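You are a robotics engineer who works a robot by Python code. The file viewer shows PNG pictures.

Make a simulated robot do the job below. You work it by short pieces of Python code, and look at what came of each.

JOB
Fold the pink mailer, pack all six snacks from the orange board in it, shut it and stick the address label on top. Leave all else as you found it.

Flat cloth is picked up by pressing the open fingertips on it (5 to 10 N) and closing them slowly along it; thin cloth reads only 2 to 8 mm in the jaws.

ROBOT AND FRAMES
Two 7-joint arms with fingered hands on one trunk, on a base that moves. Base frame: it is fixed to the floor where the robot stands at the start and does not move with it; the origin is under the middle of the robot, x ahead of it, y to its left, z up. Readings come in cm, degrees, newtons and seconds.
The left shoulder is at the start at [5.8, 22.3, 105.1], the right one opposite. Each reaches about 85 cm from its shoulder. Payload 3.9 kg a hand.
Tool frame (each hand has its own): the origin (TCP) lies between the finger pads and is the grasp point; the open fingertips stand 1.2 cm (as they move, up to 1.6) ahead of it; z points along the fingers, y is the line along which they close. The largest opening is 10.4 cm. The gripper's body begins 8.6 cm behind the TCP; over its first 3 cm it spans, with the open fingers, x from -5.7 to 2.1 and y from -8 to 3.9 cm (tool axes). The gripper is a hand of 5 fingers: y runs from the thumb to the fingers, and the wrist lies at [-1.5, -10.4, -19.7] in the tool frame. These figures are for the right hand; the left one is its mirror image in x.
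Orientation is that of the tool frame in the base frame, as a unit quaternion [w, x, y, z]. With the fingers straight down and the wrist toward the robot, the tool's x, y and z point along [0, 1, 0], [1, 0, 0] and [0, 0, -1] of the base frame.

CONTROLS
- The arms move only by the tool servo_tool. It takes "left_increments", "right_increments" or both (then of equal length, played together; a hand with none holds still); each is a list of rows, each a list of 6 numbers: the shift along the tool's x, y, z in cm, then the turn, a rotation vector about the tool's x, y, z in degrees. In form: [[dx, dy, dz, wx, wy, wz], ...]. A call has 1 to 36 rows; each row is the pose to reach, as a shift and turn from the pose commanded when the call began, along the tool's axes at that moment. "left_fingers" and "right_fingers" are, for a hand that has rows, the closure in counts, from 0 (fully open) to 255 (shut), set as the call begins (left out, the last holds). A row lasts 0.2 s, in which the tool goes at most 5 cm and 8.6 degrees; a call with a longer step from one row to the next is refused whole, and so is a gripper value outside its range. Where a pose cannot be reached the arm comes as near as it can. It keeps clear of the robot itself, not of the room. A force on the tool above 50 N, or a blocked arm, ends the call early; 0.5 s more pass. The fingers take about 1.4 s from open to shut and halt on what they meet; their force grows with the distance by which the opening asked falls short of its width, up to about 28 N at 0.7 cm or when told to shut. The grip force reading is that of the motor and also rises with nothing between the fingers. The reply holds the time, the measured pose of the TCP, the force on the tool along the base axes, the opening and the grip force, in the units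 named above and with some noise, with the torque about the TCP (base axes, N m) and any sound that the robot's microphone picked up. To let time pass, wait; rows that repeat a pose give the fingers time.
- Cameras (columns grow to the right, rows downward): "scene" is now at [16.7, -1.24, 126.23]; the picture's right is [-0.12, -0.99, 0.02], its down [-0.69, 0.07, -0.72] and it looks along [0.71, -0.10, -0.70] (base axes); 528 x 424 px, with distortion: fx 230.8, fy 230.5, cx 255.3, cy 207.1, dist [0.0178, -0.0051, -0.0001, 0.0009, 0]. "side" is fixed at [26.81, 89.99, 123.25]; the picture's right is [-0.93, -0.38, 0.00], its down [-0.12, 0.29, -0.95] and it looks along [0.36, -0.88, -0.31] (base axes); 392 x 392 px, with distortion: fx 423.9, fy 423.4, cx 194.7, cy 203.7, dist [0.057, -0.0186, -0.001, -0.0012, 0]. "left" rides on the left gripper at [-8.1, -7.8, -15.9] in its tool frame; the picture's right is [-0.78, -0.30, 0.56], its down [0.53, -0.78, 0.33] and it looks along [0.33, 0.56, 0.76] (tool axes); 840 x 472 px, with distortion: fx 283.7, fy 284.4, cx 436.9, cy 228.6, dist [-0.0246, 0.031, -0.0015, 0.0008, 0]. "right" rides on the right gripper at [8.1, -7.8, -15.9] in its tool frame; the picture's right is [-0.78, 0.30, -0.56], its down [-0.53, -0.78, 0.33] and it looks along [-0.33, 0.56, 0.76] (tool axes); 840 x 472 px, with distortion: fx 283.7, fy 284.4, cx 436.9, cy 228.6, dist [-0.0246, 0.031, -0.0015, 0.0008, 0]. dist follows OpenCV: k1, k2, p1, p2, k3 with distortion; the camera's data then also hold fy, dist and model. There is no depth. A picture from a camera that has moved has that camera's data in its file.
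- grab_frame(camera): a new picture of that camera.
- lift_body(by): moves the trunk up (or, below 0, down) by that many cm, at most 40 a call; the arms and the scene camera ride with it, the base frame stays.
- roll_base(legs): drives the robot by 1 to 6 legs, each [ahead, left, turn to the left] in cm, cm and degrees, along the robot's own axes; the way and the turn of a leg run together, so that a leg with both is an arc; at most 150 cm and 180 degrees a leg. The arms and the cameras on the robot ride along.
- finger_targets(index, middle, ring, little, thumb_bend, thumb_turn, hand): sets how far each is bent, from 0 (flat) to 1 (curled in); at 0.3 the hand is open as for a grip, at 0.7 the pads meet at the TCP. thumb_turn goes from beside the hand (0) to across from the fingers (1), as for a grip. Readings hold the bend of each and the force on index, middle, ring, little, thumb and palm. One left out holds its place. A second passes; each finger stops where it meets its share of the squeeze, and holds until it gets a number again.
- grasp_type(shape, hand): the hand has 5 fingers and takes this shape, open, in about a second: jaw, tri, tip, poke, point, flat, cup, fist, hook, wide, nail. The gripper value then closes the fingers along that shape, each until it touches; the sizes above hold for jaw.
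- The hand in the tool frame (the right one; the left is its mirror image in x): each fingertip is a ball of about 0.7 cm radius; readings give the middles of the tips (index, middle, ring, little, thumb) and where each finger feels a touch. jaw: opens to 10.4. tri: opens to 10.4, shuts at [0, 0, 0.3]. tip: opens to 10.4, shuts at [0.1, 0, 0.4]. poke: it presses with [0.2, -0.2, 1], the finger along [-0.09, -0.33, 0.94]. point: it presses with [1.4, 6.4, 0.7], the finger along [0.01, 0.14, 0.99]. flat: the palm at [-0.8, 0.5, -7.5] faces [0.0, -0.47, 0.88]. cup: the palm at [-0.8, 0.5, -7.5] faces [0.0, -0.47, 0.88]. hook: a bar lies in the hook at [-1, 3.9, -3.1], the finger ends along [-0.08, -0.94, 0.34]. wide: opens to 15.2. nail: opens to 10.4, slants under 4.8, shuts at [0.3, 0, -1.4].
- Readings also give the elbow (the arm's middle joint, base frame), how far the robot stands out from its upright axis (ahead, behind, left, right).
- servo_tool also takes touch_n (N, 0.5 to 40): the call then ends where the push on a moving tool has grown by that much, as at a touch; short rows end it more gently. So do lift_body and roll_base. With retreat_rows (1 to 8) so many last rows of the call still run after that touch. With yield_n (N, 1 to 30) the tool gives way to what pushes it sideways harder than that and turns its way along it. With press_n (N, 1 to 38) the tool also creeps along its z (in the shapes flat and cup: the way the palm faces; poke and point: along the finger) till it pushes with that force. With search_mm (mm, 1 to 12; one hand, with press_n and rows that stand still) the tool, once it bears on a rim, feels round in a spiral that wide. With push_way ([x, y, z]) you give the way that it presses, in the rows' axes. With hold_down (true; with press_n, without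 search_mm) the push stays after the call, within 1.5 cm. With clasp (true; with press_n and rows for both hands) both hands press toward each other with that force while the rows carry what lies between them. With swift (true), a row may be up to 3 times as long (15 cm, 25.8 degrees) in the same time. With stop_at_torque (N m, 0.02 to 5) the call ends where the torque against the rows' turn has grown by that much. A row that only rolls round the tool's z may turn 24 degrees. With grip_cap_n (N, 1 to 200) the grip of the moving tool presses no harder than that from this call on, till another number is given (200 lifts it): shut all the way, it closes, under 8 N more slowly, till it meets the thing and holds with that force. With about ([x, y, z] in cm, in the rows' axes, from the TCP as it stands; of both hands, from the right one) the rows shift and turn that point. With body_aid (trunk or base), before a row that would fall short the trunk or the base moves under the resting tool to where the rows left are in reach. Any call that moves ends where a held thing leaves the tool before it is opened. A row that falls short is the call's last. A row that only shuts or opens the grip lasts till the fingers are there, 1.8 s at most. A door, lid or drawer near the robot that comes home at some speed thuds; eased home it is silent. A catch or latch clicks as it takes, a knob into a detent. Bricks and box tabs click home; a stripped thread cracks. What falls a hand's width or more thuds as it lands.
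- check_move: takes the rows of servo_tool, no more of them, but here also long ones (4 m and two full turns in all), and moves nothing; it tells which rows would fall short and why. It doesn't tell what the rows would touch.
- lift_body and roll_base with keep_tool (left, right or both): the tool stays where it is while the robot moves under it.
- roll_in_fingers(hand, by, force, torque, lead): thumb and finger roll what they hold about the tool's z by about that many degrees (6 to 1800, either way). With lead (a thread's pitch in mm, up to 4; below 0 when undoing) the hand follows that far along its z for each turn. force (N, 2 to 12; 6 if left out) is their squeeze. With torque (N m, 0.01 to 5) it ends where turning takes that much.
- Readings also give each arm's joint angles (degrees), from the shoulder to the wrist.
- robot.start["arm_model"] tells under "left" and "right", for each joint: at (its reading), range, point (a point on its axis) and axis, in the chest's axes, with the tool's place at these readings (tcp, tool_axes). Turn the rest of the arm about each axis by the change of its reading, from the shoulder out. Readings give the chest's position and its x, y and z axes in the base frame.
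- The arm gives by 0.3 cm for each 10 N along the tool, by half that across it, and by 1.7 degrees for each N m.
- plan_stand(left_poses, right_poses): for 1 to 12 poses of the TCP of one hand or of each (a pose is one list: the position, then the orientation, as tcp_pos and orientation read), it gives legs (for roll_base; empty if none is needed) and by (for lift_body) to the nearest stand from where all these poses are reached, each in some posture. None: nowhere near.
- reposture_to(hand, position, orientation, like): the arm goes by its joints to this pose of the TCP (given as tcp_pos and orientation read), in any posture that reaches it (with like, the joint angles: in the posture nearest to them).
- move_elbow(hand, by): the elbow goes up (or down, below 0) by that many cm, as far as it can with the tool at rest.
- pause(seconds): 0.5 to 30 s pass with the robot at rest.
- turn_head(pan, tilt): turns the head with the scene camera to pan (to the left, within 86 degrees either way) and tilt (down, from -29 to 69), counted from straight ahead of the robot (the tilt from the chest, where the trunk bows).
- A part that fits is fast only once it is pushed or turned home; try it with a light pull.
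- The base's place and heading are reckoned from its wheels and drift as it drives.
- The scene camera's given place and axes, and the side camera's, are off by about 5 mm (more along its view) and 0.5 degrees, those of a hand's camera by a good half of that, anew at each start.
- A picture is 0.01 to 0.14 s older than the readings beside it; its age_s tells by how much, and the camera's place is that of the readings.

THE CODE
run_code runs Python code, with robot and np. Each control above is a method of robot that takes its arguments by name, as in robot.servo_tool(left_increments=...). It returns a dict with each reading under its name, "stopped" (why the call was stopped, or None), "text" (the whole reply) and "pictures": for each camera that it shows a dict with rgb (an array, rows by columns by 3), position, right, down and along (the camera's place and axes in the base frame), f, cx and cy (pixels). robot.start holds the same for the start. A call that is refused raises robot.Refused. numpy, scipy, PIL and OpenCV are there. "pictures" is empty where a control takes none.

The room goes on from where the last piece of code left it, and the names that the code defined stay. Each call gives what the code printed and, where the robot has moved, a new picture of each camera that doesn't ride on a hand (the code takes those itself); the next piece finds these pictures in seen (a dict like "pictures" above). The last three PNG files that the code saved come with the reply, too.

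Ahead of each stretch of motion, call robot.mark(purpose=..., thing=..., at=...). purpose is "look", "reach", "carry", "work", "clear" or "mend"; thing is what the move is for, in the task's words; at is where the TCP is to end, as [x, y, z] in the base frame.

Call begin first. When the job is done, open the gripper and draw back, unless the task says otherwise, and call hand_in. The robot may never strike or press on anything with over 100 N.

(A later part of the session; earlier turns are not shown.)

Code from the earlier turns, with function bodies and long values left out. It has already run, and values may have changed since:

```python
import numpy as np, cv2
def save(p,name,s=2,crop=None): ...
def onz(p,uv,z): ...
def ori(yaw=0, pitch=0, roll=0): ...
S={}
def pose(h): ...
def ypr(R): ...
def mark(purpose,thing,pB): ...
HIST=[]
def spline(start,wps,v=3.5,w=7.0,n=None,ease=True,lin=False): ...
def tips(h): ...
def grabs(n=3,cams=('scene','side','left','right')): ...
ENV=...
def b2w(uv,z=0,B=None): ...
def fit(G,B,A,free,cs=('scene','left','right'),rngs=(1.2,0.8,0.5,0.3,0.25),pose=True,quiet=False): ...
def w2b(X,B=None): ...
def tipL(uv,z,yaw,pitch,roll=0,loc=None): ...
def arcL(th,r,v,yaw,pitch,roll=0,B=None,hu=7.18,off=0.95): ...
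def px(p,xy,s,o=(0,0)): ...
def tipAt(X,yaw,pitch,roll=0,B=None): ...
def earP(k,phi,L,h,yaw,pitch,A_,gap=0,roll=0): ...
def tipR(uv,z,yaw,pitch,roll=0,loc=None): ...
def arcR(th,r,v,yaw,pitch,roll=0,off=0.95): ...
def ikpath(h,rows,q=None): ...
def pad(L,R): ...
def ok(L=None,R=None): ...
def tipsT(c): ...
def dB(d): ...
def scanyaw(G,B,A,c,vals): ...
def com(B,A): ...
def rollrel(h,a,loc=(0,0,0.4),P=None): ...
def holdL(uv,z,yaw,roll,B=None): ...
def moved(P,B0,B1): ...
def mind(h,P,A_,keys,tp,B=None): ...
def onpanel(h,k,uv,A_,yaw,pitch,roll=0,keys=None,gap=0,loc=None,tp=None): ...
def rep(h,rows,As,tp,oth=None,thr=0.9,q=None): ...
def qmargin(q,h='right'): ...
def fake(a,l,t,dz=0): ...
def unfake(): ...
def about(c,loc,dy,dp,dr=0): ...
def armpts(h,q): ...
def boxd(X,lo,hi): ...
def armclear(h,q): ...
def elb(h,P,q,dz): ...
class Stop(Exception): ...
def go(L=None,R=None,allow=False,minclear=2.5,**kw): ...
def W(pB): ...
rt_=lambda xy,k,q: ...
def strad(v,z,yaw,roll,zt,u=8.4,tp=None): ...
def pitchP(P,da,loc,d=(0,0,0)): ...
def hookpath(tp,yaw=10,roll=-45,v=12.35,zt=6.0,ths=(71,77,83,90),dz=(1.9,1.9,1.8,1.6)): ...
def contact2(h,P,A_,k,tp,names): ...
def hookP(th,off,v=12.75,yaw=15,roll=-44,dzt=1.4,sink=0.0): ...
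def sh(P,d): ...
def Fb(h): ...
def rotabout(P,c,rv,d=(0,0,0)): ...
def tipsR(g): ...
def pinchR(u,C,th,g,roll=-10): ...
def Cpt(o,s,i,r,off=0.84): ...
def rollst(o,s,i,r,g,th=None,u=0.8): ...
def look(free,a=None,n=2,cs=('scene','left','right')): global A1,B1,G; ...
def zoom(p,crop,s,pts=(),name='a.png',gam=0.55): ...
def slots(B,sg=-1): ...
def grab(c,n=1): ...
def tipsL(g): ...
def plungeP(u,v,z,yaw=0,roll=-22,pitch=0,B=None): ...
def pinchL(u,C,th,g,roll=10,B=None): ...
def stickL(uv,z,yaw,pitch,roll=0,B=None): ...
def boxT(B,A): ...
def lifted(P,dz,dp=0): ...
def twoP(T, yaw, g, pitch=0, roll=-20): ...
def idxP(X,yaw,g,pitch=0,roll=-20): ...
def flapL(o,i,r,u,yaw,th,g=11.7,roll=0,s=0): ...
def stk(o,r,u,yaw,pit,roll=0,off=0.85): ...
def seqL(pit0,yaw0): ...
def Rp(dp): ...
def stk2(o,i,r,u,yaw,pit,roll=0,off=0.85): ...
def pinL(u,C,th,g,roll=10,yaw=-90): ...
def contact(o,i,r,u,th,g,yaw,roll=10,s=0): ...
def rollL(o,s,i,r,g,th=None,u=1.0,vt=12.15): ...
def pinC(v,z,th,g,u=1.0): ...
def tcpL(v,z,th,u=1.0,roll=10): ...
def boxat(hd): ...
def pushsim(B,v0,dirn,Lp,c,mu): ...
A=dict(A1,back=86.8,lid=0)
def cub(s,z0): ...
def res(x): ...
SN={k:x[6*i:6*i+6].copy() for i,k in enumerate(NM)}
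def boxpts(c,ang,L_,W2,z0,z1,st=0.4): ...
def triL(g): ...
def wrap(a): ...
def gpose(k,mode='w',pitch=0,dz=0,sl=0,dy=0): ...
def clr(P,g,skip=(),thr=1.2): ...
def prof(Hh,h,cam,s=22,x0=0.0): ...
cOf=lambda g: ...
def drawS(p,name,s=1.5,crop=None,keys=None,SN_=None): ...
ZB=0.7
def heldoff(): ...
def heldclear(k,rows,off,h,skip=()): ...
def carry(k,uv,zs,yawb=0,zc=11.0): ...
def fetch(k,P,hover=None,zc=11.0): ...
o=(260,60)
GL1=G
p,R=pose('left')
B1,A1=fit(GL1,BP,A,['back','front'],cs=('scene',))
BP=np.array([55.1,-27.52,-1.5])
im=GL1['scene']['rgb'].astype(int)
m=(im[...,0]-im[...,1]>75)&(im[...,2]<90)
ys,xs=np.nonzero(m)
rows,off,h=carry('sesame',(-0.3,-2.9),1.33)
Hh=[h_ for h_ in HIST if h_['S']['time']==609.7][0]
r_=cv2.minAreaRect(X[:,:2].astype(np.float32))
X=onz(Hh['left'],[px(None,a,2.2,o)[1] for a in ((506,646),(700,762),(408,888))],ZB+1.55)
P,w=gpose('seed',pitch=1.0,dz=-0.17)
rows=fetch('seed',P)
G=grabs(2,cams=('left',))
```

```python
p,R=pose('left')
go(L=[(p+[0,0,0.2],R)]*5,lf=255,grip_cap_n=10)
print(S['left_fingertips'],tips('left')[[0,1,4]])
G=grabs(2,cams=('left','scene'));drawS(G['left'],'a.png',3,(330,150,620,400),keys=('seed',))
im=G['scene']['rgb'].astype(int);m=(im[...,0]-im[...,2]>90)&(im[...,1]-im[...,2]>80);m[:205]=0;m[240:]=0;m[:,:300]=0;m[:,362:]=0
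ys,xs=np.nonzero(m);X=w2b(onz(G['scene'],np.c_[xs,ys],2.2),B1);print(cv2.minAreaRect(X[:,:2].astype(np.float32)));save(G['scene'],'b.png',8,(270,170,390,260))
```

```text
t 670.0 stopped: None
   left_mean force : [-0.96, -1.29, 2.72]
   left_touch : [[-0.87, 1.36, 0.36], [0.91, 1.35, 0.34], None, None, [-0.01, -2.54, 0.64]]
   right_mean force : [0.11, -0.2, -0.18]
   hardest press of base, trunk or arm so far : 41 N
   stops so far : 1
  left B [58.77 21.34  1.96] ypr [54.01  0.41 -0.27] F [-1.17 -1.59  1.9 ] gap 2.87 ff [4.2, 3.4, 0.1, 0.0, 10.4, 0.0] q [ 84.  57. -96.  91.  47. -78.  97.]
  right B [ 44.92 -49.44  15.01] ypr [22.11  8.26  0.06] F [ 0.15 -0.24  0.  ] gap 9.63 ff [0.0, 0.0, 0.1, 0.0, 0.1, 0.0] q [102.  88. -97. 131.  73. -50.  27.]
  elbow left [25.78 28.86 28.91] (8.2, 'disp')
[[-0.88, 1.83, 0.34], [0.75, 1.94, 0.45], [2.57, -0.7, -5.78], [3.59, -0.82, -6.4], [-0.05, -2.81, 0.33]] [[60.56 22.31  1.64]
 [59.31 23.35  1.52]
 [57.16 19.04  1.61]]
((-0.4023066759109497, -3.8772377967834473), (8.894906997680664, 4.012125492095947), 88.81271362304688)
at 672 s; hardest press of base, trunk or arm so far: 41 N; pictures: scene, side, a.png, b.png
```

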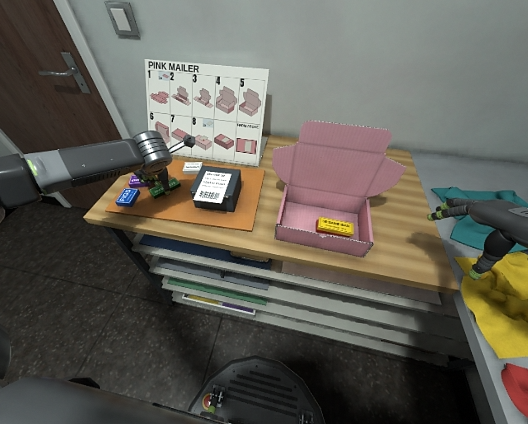

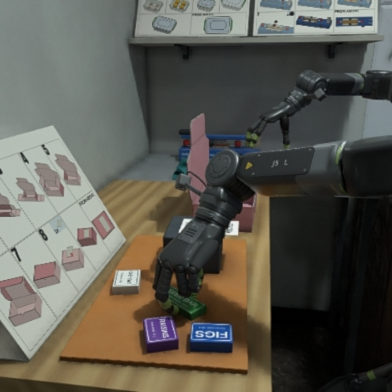

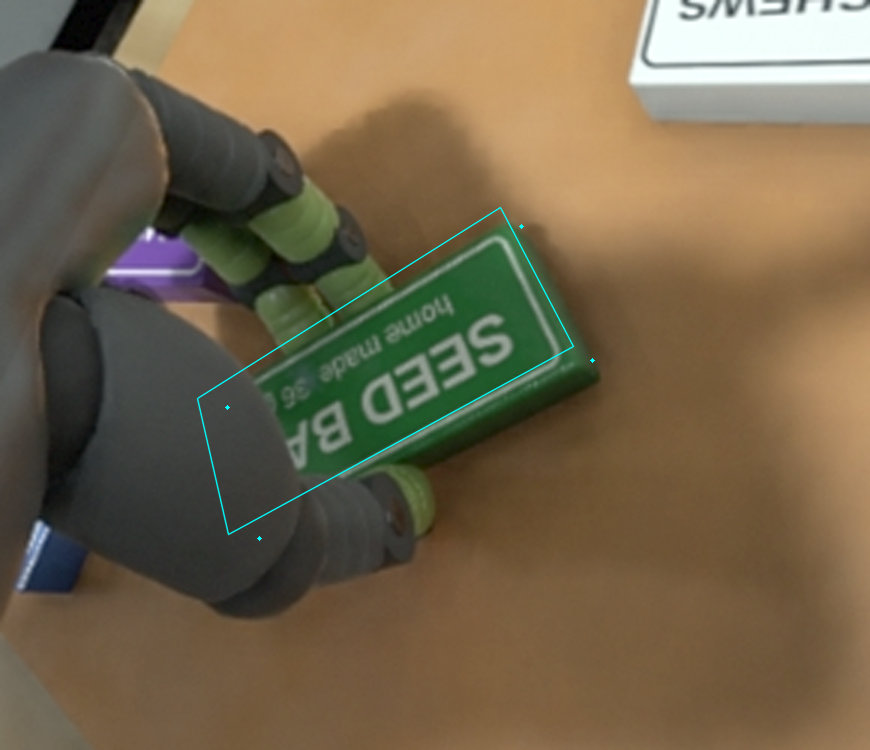

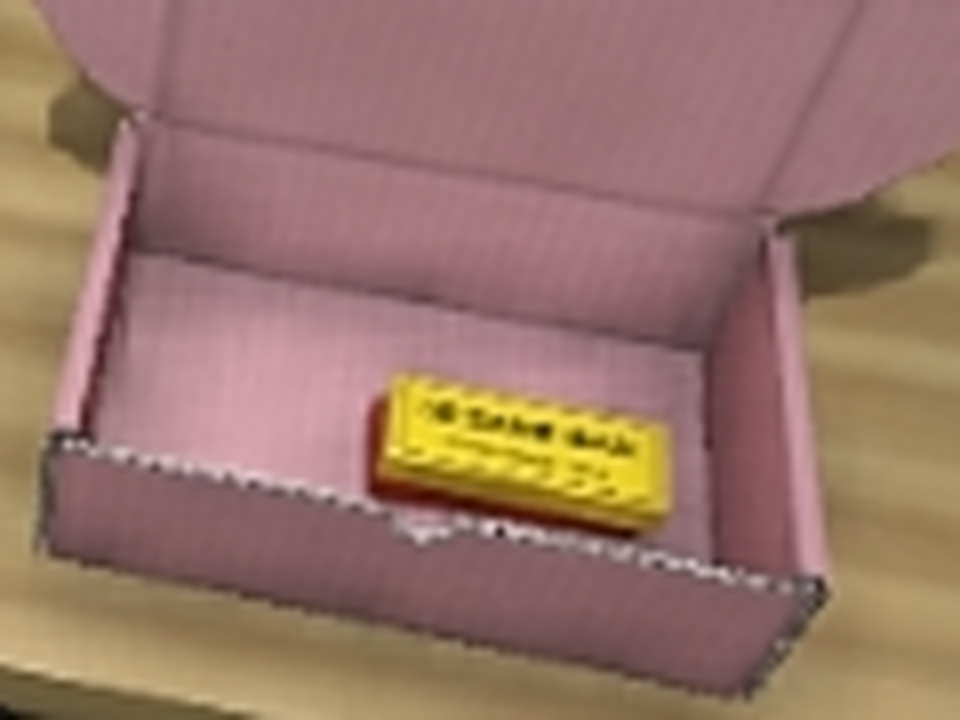

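```python
ZB=0.75
rows,off,h=carry('seed',(-0.3,-3.5),2.55);heldclear('seed',rows,off,h);print(len(rows))
mark('carry','seed bar',rows[-1][0])
go(L=rows);ENV.pop('seed')
G=grabs(2,cams=('left','right'));zoom(G['left'],(280,60,680,440),2.5,name='a.png',gam=0.7)
Hh=[h_ for h_ in HIST if h_['S']['time']==665.0][0]
X=onz(Hh['left'],[px(None,a,2.2,o)[1] for a in ((648,118),(924,78),(898,258),(616,260))],ZB+1.55);print(cv2.minAreaRect(X[:,:2].astype(np.float32)),SN['cashews'])
```

```text
19
t 677.5 stopped: None
   left_touch : [[-0.85, 1.43, 0.44], [0.88, 1.39, 0.31], None, None, [0.1, -2.26, 0.3]]
   hardest press of base, trunk or arm so far : 41 N
   stops so far : 1
  left B [ 55.1  -31.07   3.93] ypr [-1.57  0.76  0.33] F [-0.43  2.24 13.1 ] gap 2.77 ff [5.5, 6.4, 0.0, 0.0, 13.0, 0.0] q [ 86.  -1. -97.  82.  46. -79.  88.]
  right B [ 44.9  -49.52  14.92] ypr [22.11  8.26  0.06] F [1.18 0.25 1.  ] gap 9.63 ff [0.1, 0.0, 0.1, 0.0, 0.1, 0.0] q [102.  88. -97. 131.  73. -50.  28.]
  elbow left [38.91  0.41 27.73] (14.6, 'disp')
((69.76701354980469, 15.96973991394043), (4.566254615783691, 6.0503950119018555), 13.215641021728516) [ 69.64  15.58 103.53   6.29   4.63   1.46]
at 680 s; hardest press of base, trunk or arm so far: 41 N; pictures: scene, side, a.png
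```

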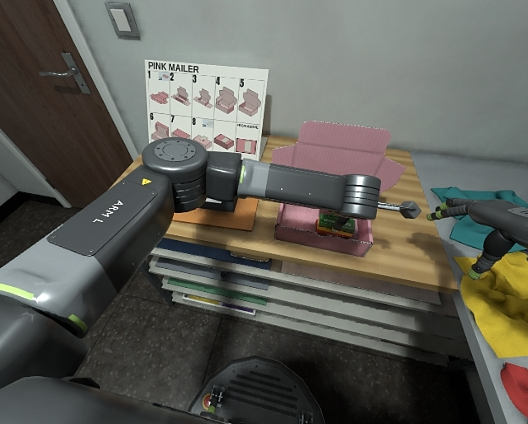

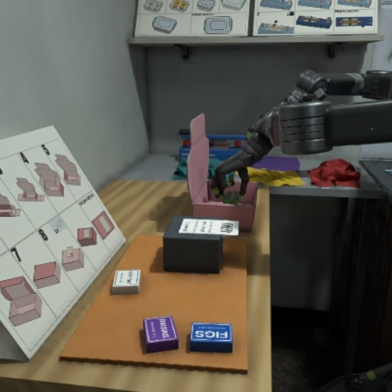

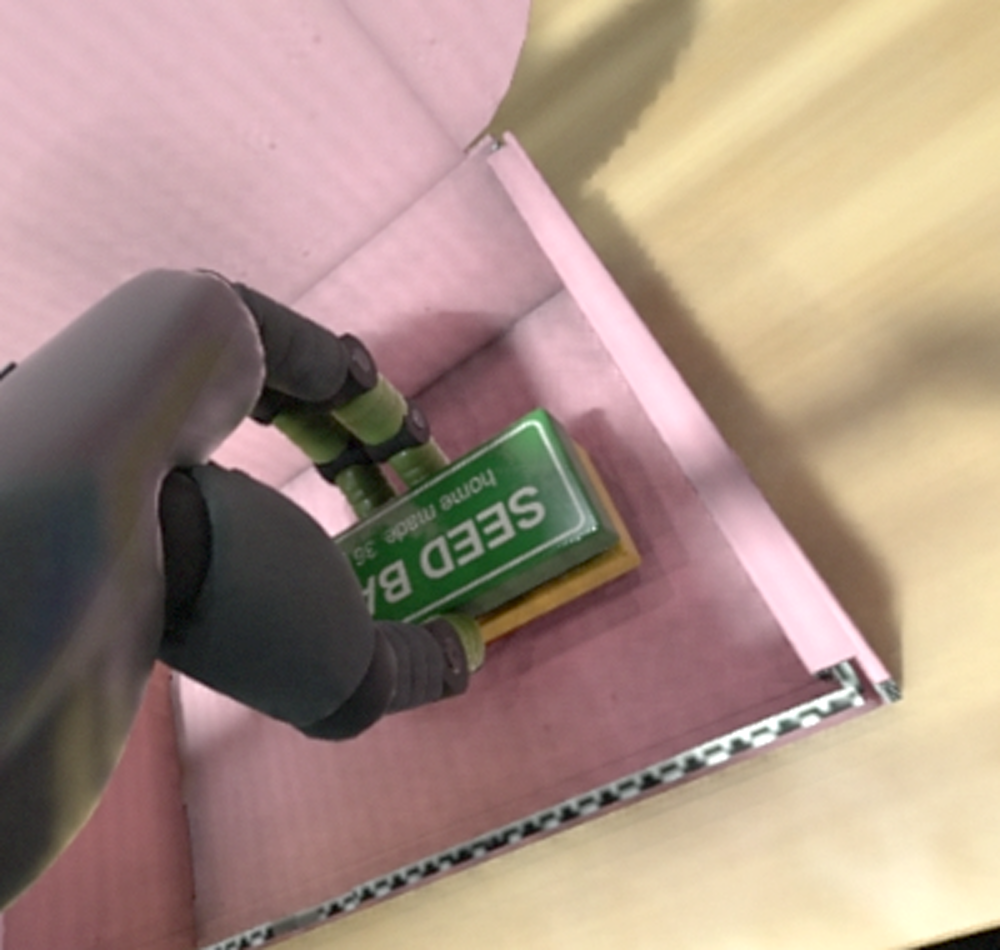

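```python
SN['cashews']=np.array([69.72,15.85,103.3,6.05,4.55,1.65]);SN['raisins'][:2]=[59.96,29.8];SN['raisins'][5]=SN['figs'][5]=1.7
for k in ('cashews','raisins','figs'): ENV[k]=boxpts(SN[k][:2],SN[k][2],SN[k][3],SN[k][4],ZB,ZB+SN[k][5])
def fetch2(k,P,g,zc=11.0):
    rows=fetch(k,P,zc=zc);p,R=pose('left');dz=max(0,S['left_force'][2])*0.028
    rows[0]=(p+[0,0,dz],R);rows[:-1]=rows[:-1]
    rows=[rows[0]]+[(x[0]+[0,0,dz],x[1]) for x in rows[1:]]
    for x in rows:
        c=clr((x[0]-[0,0,dz],x[1]),g,['base',k],1.3)
        if c: print(x[0].round(1),c)
    return rows
P,w=gpose('cashews',pitch=1.0,dz=0.05)
rows=fetch2('cashews',P,7.7);print(len(rows))
mark('reach','cashews',P[0])
go(L=rows,lf=cOf(7.7))
if max(S['left_finger forces'])<5: go(L=[pose('left')],lf=255,grip_cap_n=10)
print(S['left_fingertips'],tips('left')[[0,1,4]])
G=grabs(2,cams=('left','scene'));drawS(G['left'],'a.png',2.2,(260,60,840,472),keys=('cashews','raisins','figs'));save(G['scene'],'b.png',8,(270,170,390,260))
```

```text
[ 55.1 -31.1   4.3] {'lid:middle1': 1.26}
20
t 685.8 stopped: None
   left_touch : [None, None, None, None, [-0.35, -4.38, 1.26]]
   hardest press of base, trunk or arm so far : 41 N
   stops so far : 1
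  left B [69.69 15.62  1.99] ypr [12.97  0.83 -0.02] F [-0.18  1.06  2.9 ] gap 6.4 ff [0.0, 0.0, 0.0, 0.1, 2.2, 0.1] q [ 84.  45. -94.  67.  60. -49.  48.]
  right B [ 44.93 -49.51  15.  ] ypr [22.11  8.26  0.06] F [-0.47 -0.72 -0.2 ] gap 9.63 ff [0.1, 0.0, 0.0, 0.1, 0.1, 0.1] q [102.  88. -97. 131.  73. -50.  27.]
  elbow left [30.65 24.27 27.86] (8.4, 'disp')
t 687.9 stopped: None
   left_mean force : [-0.82, -0.26, 1.81]
   left_touch : [[-0.89, 1.87, 0.44], [0.92, 1.88, 0.41], None, None, [-0.04, -2.85, 0.54]]
   right_mean force : [-0.12, -0.07, 0.08]
   hardest press of base, trunk or arm so far : 41 N
   stops so far : 1
  left B [69.64 15.61  1.95] ypr [12.97  0.83 -0.02] F [-0.57 -0.28  1.7 ] gap 4.02 ff [2.5, 2.9, 0.0, 0.0, 7.4, 0.0] q [ 84.  45. -94.  67.  60. -49.  49.]
  right B [ 44.93 -49.52  14.99] ypr [22.11  8.26  0.06] F [-1.25  0.38  0.8 ] gap 9.63 ff [0.1, 0.0, 0.1, 0.1, 0.1, 0.0] q [102.  88. -97. 131.  73. -50.  27.]
  elbow left [30.6  24.29 27.73] (8.4, 'disp')
[[-0.83, 2.43, 0.38], [0.86, 2.36, 0.4], [2.52, -0.65, -5.67], [3.58, -0.94, -6.34], [-0.04, -3.17, 0.29]] [[72.2  15.35  1.61]
 [71.76 16.98  1.58]
 [66.57 14.86  1.61]]
at 690 s; hardest press of base, trunk or arm so far: 41 N; pictures: scene, side, a.png, b.png
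```

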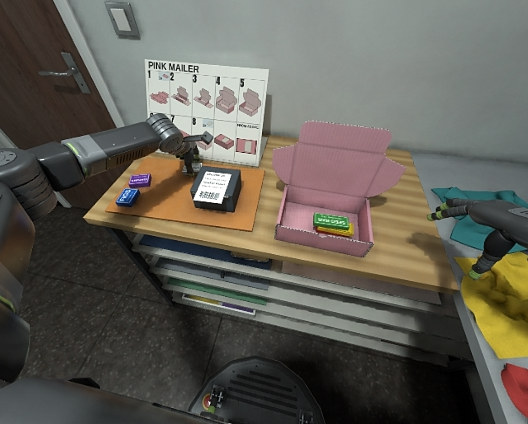

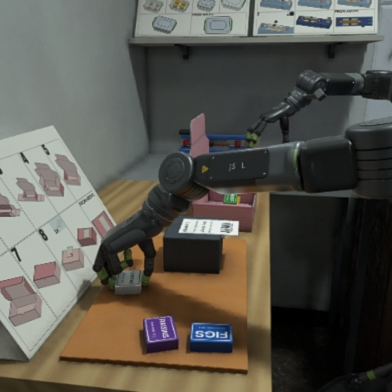

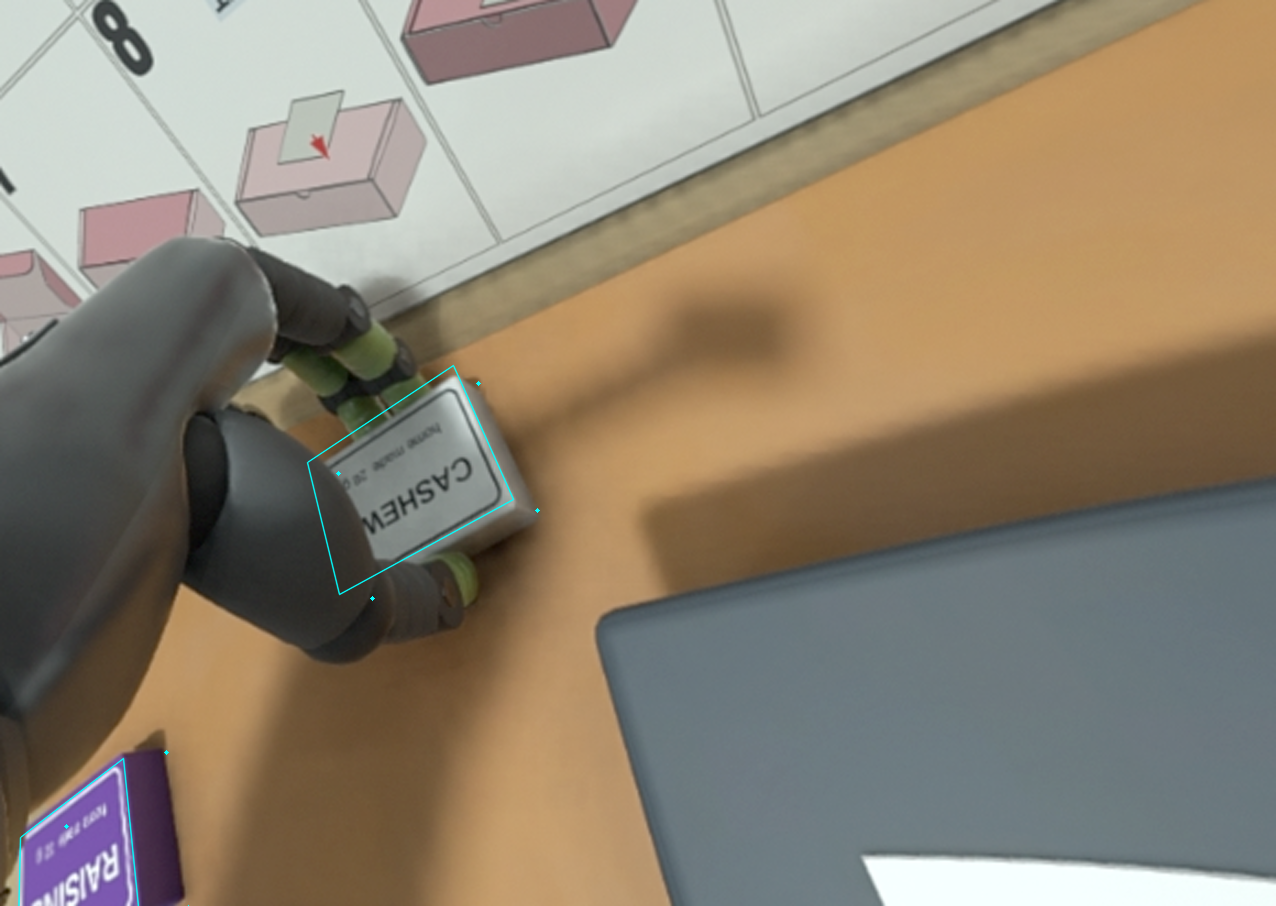

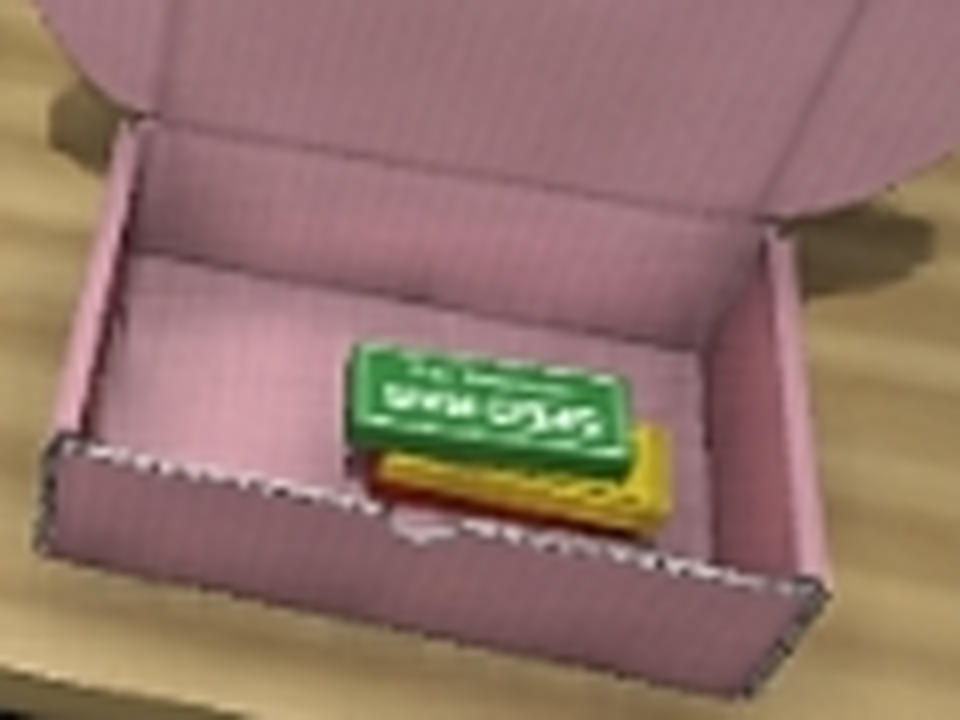

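```python
B1,A1=fit(G,BP,A,['back'],cs=('scene',))
o2=(270,170)
print('seed top',w2b(onz(G['scene'],[px(None,a,8,o2)[1] for a in ((353,342),(626,375),(628,455),(347,420))],3.95),B1))
print('sesame top',w2b(onz(G['scene'],[px(None,a,8,o2)[1] for a in ((668,424),(668,505),(376,458))],2.7),B1))
print('peanut',w2b(onz(G['scene'],[px(None,a,8,o2)[1] for a in ((368,478),(648,520))],1.45),B1))
p,R=pose('left');print((onz(G['left'],[px(None,a,2.2,o)[1] for a in ((457,376),(515,503))],ZB+1.65)-p)@R)
rows,off,h=carry('cashews',(-0.2,4.3),0.25);heldclear('cashews',rows,off,h)
```

```text
fit [ 55.2  -27.68  -1.55] {'back': 86.7} [('scene', 356, 356, 0.98)] med 0.13
seed top [[ 1.33  2.24  3.95]
 [ 2.07 -6.76  3.95]
 [-1.33 -6.78  3.95]
 [-2.08  2.16  3.95]]
sesame top [[ 1.34 -8.48  2.7 ]
 [-2.07 -8.39  2.7 ]
 [-2.45  0.95  2.7 ]]
peanut [[-2.39  0.97  1.45]
 [-1.87 -8.14  1.45]]
[[-2.77  2.01 -0.42]
 [-2.84 -2.25 -0.48]]
([66.0, 13.2, 10.1], (np.float64(1.3), 'disp'), {})
([55.3, -23.2, 2.2], (np.float64(3.2), 'innerL'), {'innerL:little1': 1.05, 'front:thumb1': 1.1, 'stripL:little1': 1.15})
([55.3, -23.2, 1.7], (np.float64(3.2), 'innerL'), {'innerL:little1': 0.97})
([55.3, -23.2, 1.5], (np.float64(3.2), 'innerL'), {'innerL:little1': 0.93})
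at 690 s; hardest press of base, trunk or arm so far: 41 N; pictures: none, as the robot has not moved
```

```python
p,R=pose('left');y0,p0,r0=ypr(R);h=p[2]-ZB;off=heldoff();Re=ori(BP[2],p0,0)
Q=lambda v,zb:(b2w((-0.2,v),zb+h)-Re@off,Re)
w=[(p+[0,0,3.0],R),(p+[-1.0,-0.8,8.0],ori(y0-3,p0,0)),(np.array([63.0,7.5,12.3]),ori(y0-7,p0,0)),(np.array([56.2,-7,12.3]),ori(2,p0,0)),Q(8.0,9.2),Q(5.7,6.2),Q(5.6,3.3)]
rows=spline((p,R),w,v=4.0)+[Q(5.3,3.1),Q(4.6,3.1),Q(4.0,3.1),Q(4.3,2.6),Q(4.35,1.4),Q(4.35,0.65),Q(4.35,0.36)]
heldclear('cashews',rows,off,h);print(len(rows))
mark('carry','cashews',rows[-1][0])
go(L=rows);ENV.pop('cashews')
G=grabs(2,cams=('left','right','scene'));zoom(G['left'],(280,60,680,440),2.5,name='a.png',gam=0.7)
```

```text
([55.4, -20.4, 9.8], (np.float64(1.9), 'stripL'), {})
([55.4, -21.9, 6.4], (np.float64(1.8), 'innerL'), {})
([55.4, -21.9, 4.5], (np.float64(1.9), 'innerL'), {'stripL:little1': 1.14, 'innerL:little1': 1.2, 'stripL:little2': 1.29, 'innerL:little2': 1.35, 'innerL:ring1': 1.41, 'stripL:ring1': 1.47})
([55.4, -22.2, 4.3], (np.float64(2.2), 'innerL'), {'stripL:little1': 1.13, 'innerL:little1': 1.16, 'stripL:little2': 1.28, 'innerL:little2': 1.31})
([55.3, -23.2, 3.8], (np.float64(3.2), 'innerL'), {'front:thumb1': 1.43})
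([55.4, -23.2, 2.6], (np.float64(3.1), 'innerL'), {'innerL:little1': 1.07, 'front:thumb1': 1.1, 'stripL:little1': 1.17, 'innerL:little2': 1.24, 'stripL:little2': 1.35})
([55.4, -23.2, 1.9], (np.float64(3.1), 'innerL'), {'innerL:little1': 0.95})
([55.4, -23.2, 1.6], (np.float64(3.1), 'innerL'), {'innerL:little1': 0.9})
22
t 696.2 stopped: None
   left_touch : [[-0.88, 1.97, 0.35], [0.94, 1.88, 0.41], None, None, [0.0, -2.72, 0.4]]
   hardest press of base, trunk or arm so far : 41 N
   stops so far : 1
  left B [ 55.6  -23.04   1.37] ypr [-1.33  0.66  0.1 ] F [-0.31 -0.03  2.  ] gap 3.68 ff [5.0, 4.8, 0.0, 0.0, 11.2, 0.1] q [ 84.  13. -98.  93.  42. -76.  88.]
  right B [ 45.03 -49.46  14.93] ypr [22.11  8.26  0.06] F [-0.16  0.65  0.5 ] gap 9.63 ff [0.0, 0.0, 0.0, 0.0, 0.0, 0.1] q [102.  88. -97. 131.  73. -50.  28.]
  elbow left [38.69  8.02 26.47] (12.4, 'disp')
at 700 s; hardest press of base, trunk or arm so far: 41 N; pictures: scene, side, a.png
```

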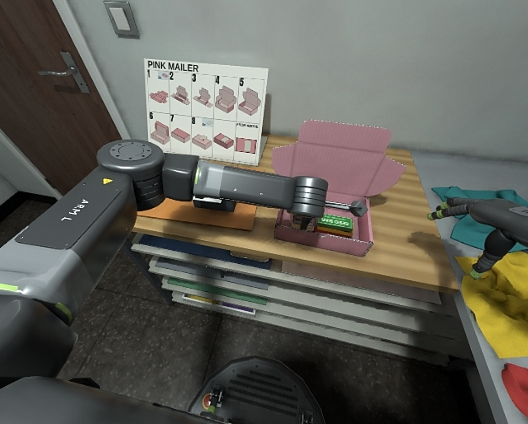

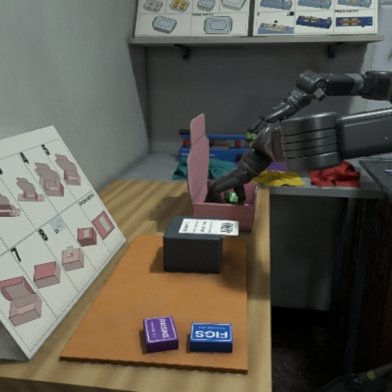

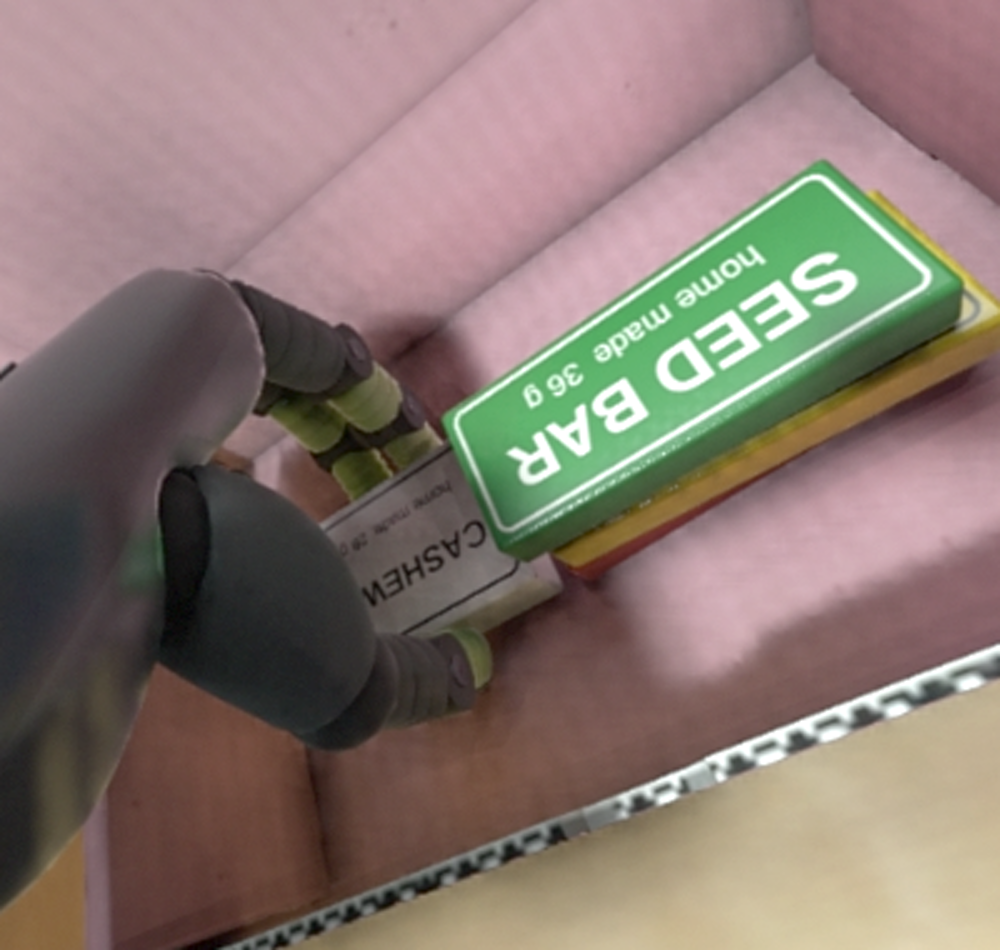

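```python
for sl in (-1,-0.5,0,0.5,1):
    P,w=gpose('raisins',pitch=1.0,dz=0.15,sl=sl,dy=0.25);print(sl,clr(P,7.2,['x'],1.2))
P,w=gpose('raisins',pitch=1.0,dz=0.15,sl=0,dy=0.25)
rows=fetch('raisins',P,hover=3.2)
mark('reach','raisins',P[0])
go(L=rows,lf=cOf(7.2))
G=grabs(2,cams=('left','scene'));drawS(G['left'],'a.png',2.2,(260,60,840,472),keys=('raisins','figs'));save(G['scene'],'b.png',8,(270,170,390,260))
```

```text
-1 {'raisins:thumb2': 0.29, 'figs:thumb2': 0.5, 'raisins:index2': 0.89, 'raisins:middle2': 0.89}
-0.5 {'raisins:thumb2': 0.28, 'figs:thumb2': 0.34, 'raisins:index2': 0.88, 'raisins:middle2': 0.88}
0 {'figs:thumb2': 0.24, 'raisins:thumb2': 0.28, 'raisins:index2': 0.88, 'raisins:middle2': 0.88}
0.5 {'figs:thumb2': 0.12, 'raisins:thumb2': 0.28, 'raisins:index2': 0.88, 'raisins:middle2': 0.89}
1 {'figs:thumb2': -0.0, 'raisins:thumb2': 0.29, 'raisins:index2': 0.89, 'raisins:middle2': 0.9}
t 706.0 stopped: None
   hardest press of base, trunk or arm so far : 41 N
   stops so far : 1
  left B [59.93 29.9   5.55] ypr [20.58  1.37  0.35] F [ 0.55 -0.74 -0.1 ] gap 5.75 ff [0.0, 0.1, 0.0, 0.0, 0.0, 0.0] q [ 87.  69. -94.  83.  62. -51.  46.]
  right B [ 45.   -49.44  15.02] ypr [22.11  8.31 -0.04] F [ 0.51 -0.93 -0.4 ] gap 9.63 ff [0.1, 0.1, 0.0, 0.0, 0.0, 0.0] q [102.  88. -96. 131.  73. -50.  27.]
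  elbow left [19.77 32.6  30.09] (18.7, 'disp')
at 708 s; hardest press of base, trunk or arm so far: 41 N; pictures: scene, side, a.png, b.png
```

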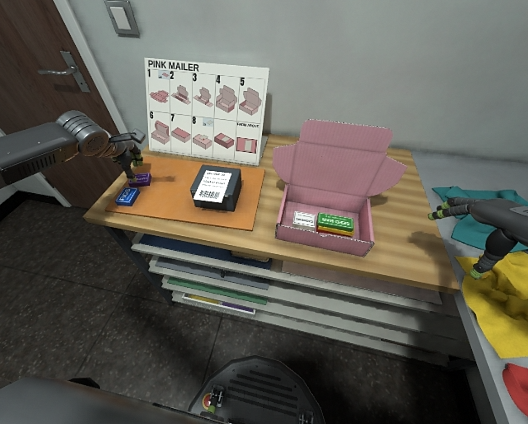

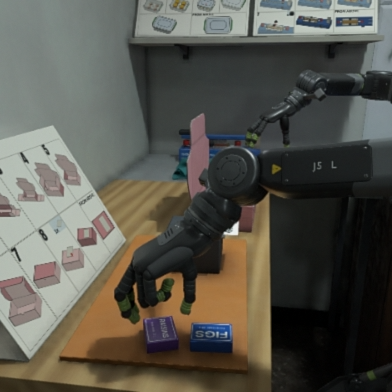

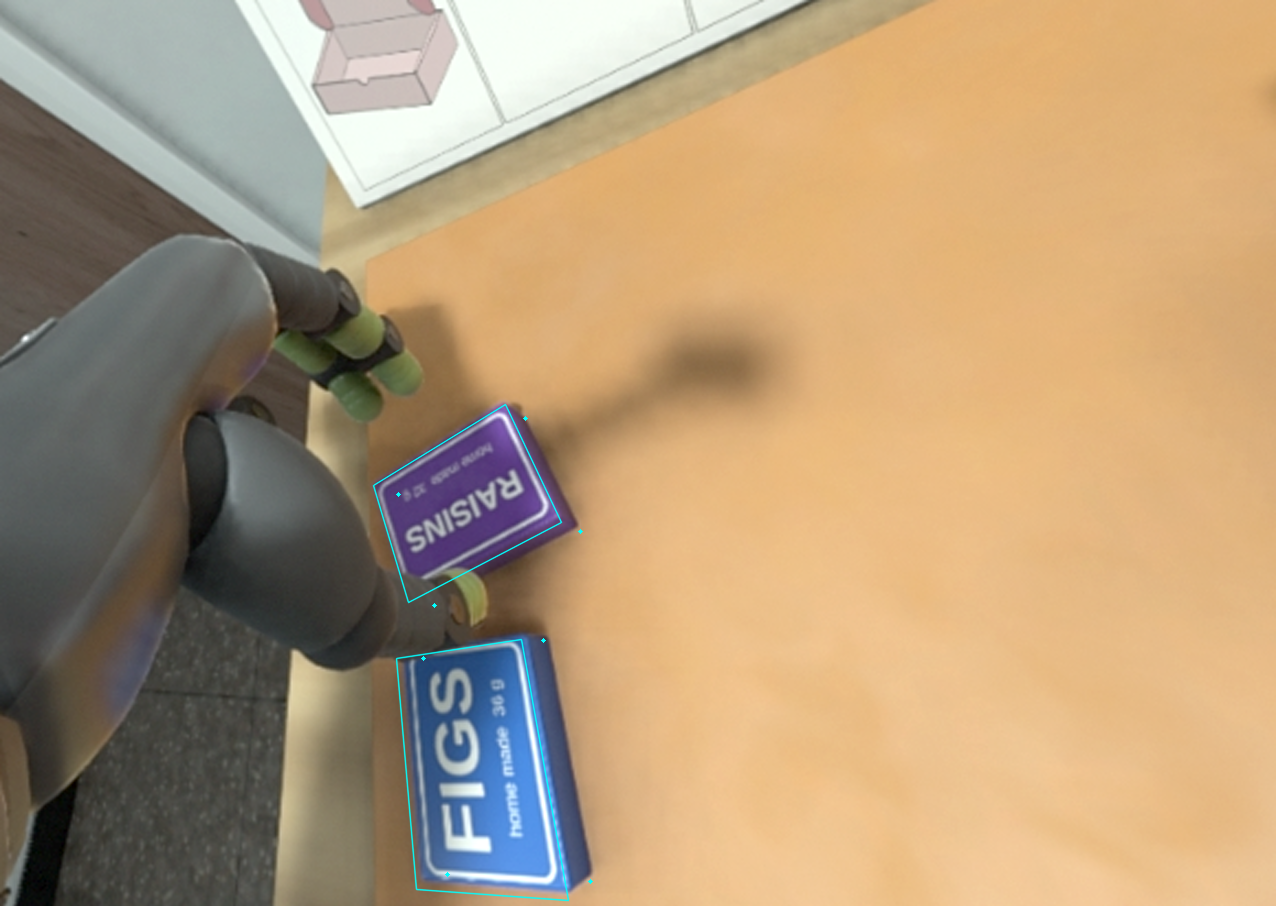

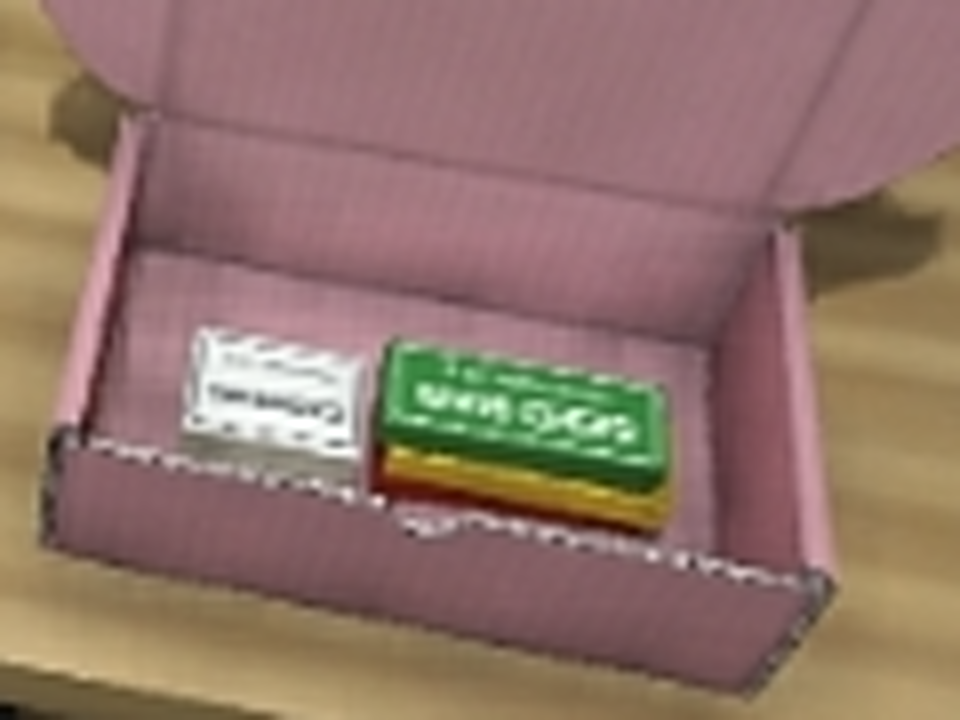

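```python
B1,A1=fit(G,BP,A,['back'],cs=('scene',));BP=B1+[-0.06,0.14,0]
print('cashews top',w2b(onz(G['scene'],[px(None,a,8,o2)[1] for a in ((195,328),(366,350),(354,455),(181,428))],1.9),B1),'seed',w2b(onz(G['scene'],[px(None,a,8,o2)[1] for a in ((389,340),(381,418))],3.95),B1))
X=onz(G['left'],[px(None,a,2.2,o)[1] for a in ((403,659),(524,638),(569,890),(421,880))],ZB+1.7);r_=cv2.minAreaRect(X[:,:2].astype(np.float32));print(r_,SN['figs']);SN['figs'][:2]=r_[0]
P,w=gpose('raisins',pitch=1.0,dz=0.1,sl=-0.2,dy=0.35)
rows=spline(pose('left'),[(P[0]+[0,0,2.0],P[1]),(P[0]+[0,0,0.4],P[1])],v=1.8)+[P]
go(L=rows)
if max(S['left_finger forces'])<4: go(L=[pose('left')],lf=255,grip_cap_n=10)
print(S['left_fingertips'],tips('left')[[0,1,4]])
G=grabs(2,cams=('left',));drawS(G['left'],'a.png',2.2,(260,60,840,472),keys=('raisins','figs'))
```

```text
fit [ 55.19 -27.67  -1.63] {'back': 86.7} [('scene', 355, 355, 0.98)] med 0.18
cashews top [[ 2.09  7.6   1.9 ]
 [ 2.53  1.62  1.9 ]
 [-2.16  1.66  1.9 ]
 [-2.44  7.46  1.9 ]] seed [[ 1.4   1.16  3.95]
 [-2.02  1.18  3.95]]
((52.53153610229492, 29.539474487304688), (5.809946537017822, 4.385775089263916), 6.937743186950684) [52.41 29.66  7.06  5.98  4.49  1.7 ]
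t 711.9 stopped: None
   hardest press of base, trunk or arm so far : 41 N
   stops so far : 1
  left B [60.41 29.79  2.13] ypr [20.68  0.62 -0.18] F [-0.59  0.13 -0.4 ] gap 5.75 ff [0.0, 0.0, 0.0, 0.1, 0.0, 0.0] q [ 83.  67. -94.  80.  61. -47.  47.]
  right B [ 45.   -49.45  15.02] ypr [22.11  8.31 -0.04] F [ 0.49 -0.11 -0.1 ] gap 9.63 ff [0.0, 0.0, 0.0, 0.1, 0.0, 0.1] q [102.  88. -96. 131.  73. -50.  27.]
  elbow left [20.83 31.95 28.98] (16.5, 'bench')
t 714.1 stopped: None
   left_mean force : [0.07, 0.01, 0.12]
   left_touch : [[-0.88, 2.04, 0.33], [0.76, 2.17, 0.4], None, None, [-0.03, -2.35, 0.23]]
   right_mean force : [0.06, -0.05, 0.01]
   hardest press of base, trunk or arm so far : 41 N
   stops so far : 1
  left B [60.42 29.77  2.13] ypr [20.68  0.67 -0.03] F [0.65 0.16 0.2 ] gap 3.98 ff [4.7, 5.5, 0.0, 0.1, 10.1, 0.1] q [ 83.  67. -94.  80.  61. -47.  47.]
  right B [ 45.01 -49.45  15.01] ypr [22.11  8.31 -0.04] F [-0.12 -0.08 -0.6 ] gap 9.63 ff [0.0, 0.1, 0.0, 0.0, 0.0, 0.0] q [102.  88. -96. 131.  73. -50.  27.]
  elbow left [20.83 31.95 28.98] (16.5, 'bench')
[[-0.94, 2.54, 0.37], [0.93, 2.61, 0.32], [2.51, -0.66, -5.98], [3.66, -0.69, -6.6], [-0.02, -2.84, 0.29]] [[63.13 29.79  1.79]
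 [62.54 31.57  1.84]
 [57.77 28.75  1.81]]
at 715 s; hardest press of base, trunk or arm so far: 41 N; pictures: scene, side, a.png
```

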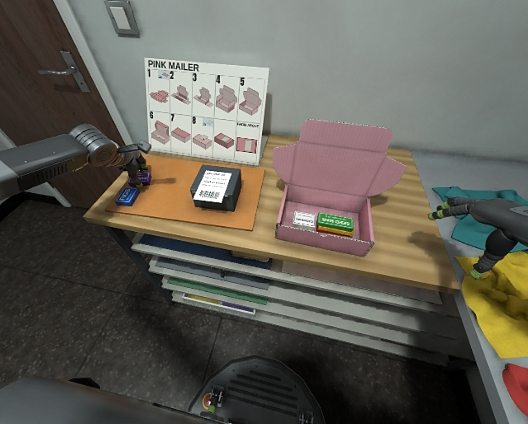

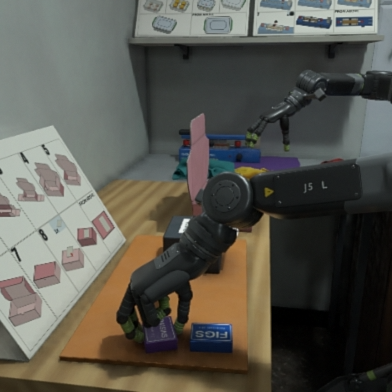

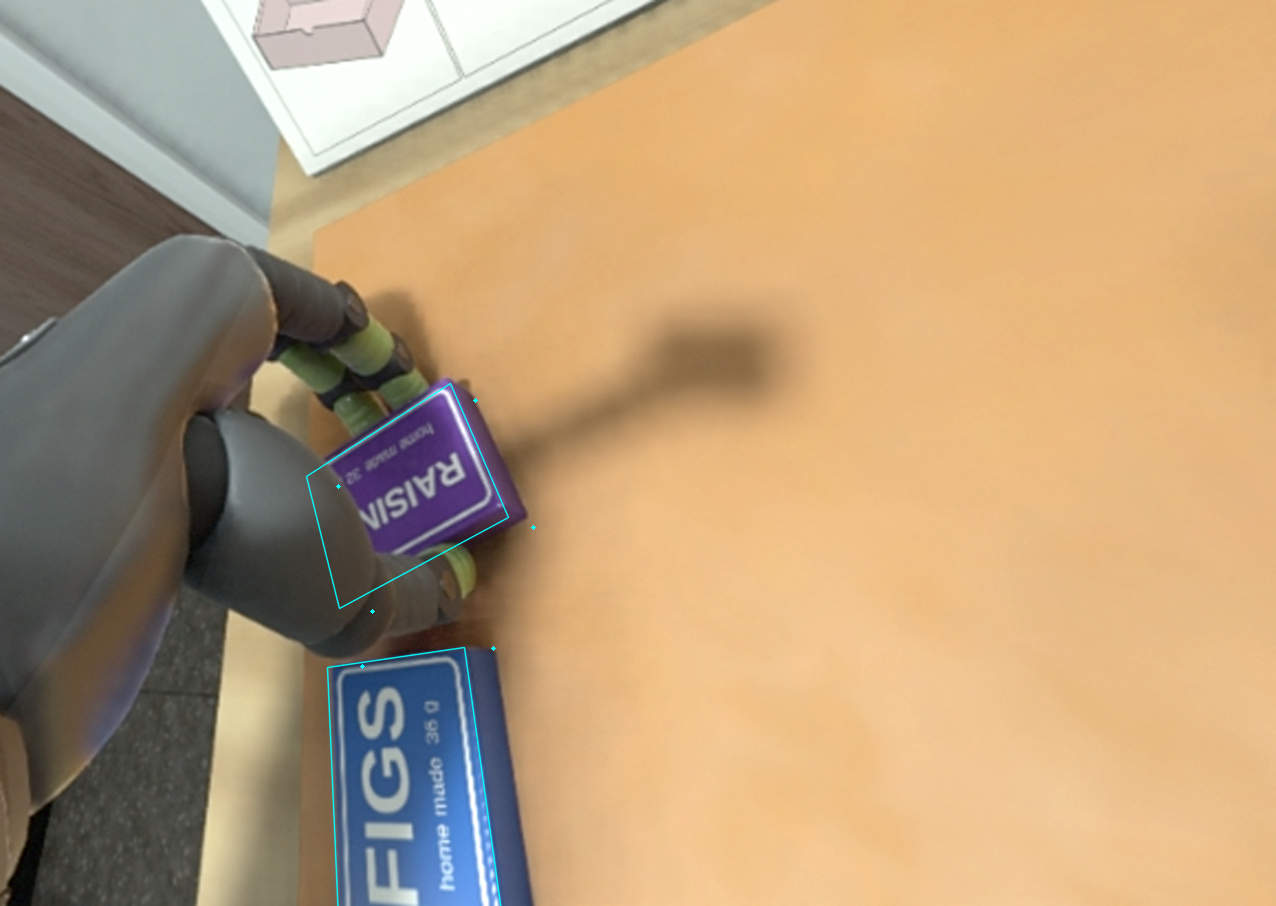

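```python
rows,off,h=carry('raisins',(-0.25,4.55),1.92,zc=11.5);heldclear('raisins',rows,off,h);print(len(rows))
mark('carry','raisins',rows[-1][0])
go(L=rows);ENV.pop('raisins')
G=grabs(2,cams=('left',));zoom(G['left'],(280,60,680,440),2.5,name='a.png',gam=0.7)
```

```text
([55.1, -23.0, 4.1], (np.float64(3.0), 'innerL'), {'front:thumb1': 1.42, 'innerL:little1': 1.44, 'stripL:little1': 1.46})
([55.1, -23.0, 3.6], (np.float64(3.0), 'innerL'), {'innerL:little1': 1.15, 'front:thumb1': 1.19, 'stripL:little1': 1.2, 'innerL:little2': 1.3, 'stripL:little2': 1.35})
([55.1, -23.0, 3.4], (np.float64(3.0), 'innerL'), {'innerL:little1': 1.06, 'front:thumb1': 1.11, 'stripL:little1': 1.12, 'innerL:little2': 1.21, 'stripL:little2': 1.27})
19
t 721.3 stopped: None
   left_touch : [[-0.86, 2.16, 0.45], [0.79, 2.16, 0.42], None, None, [-0.01, -2.47, 0.32]]
   hardest press of base, trunk or arm so far : 41 N
   stops so far : 1
  left B [ 55.39 -23.01   3.53] ypr [-1.74  0.79 -0.24] F [-0.63 -0.07 -1.  ] gap 3.83 ff [5.1, 4.3, 0.1, 0.1, 9.4, 0.1] q [ 86.  14. -97.  95.  44. -77.  88.]
  right B [ 45.06 -49.49  14.86] ypr [22.11  8.26  0.06] F [ 0.27  0.76 -0.3 ] gap 9.63 ff [0.0, 0.0, 0.0, 0.0, 0.1, 0.0] q [102.  88. -97. 131.  73. -50.  28.]
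  elbow left [38.92  8.59 27.87] (13.8, 'disp')
at 722 s; hardest press of base, trunk or arm so far: 41 N; pictures: scene, side, a.png
```

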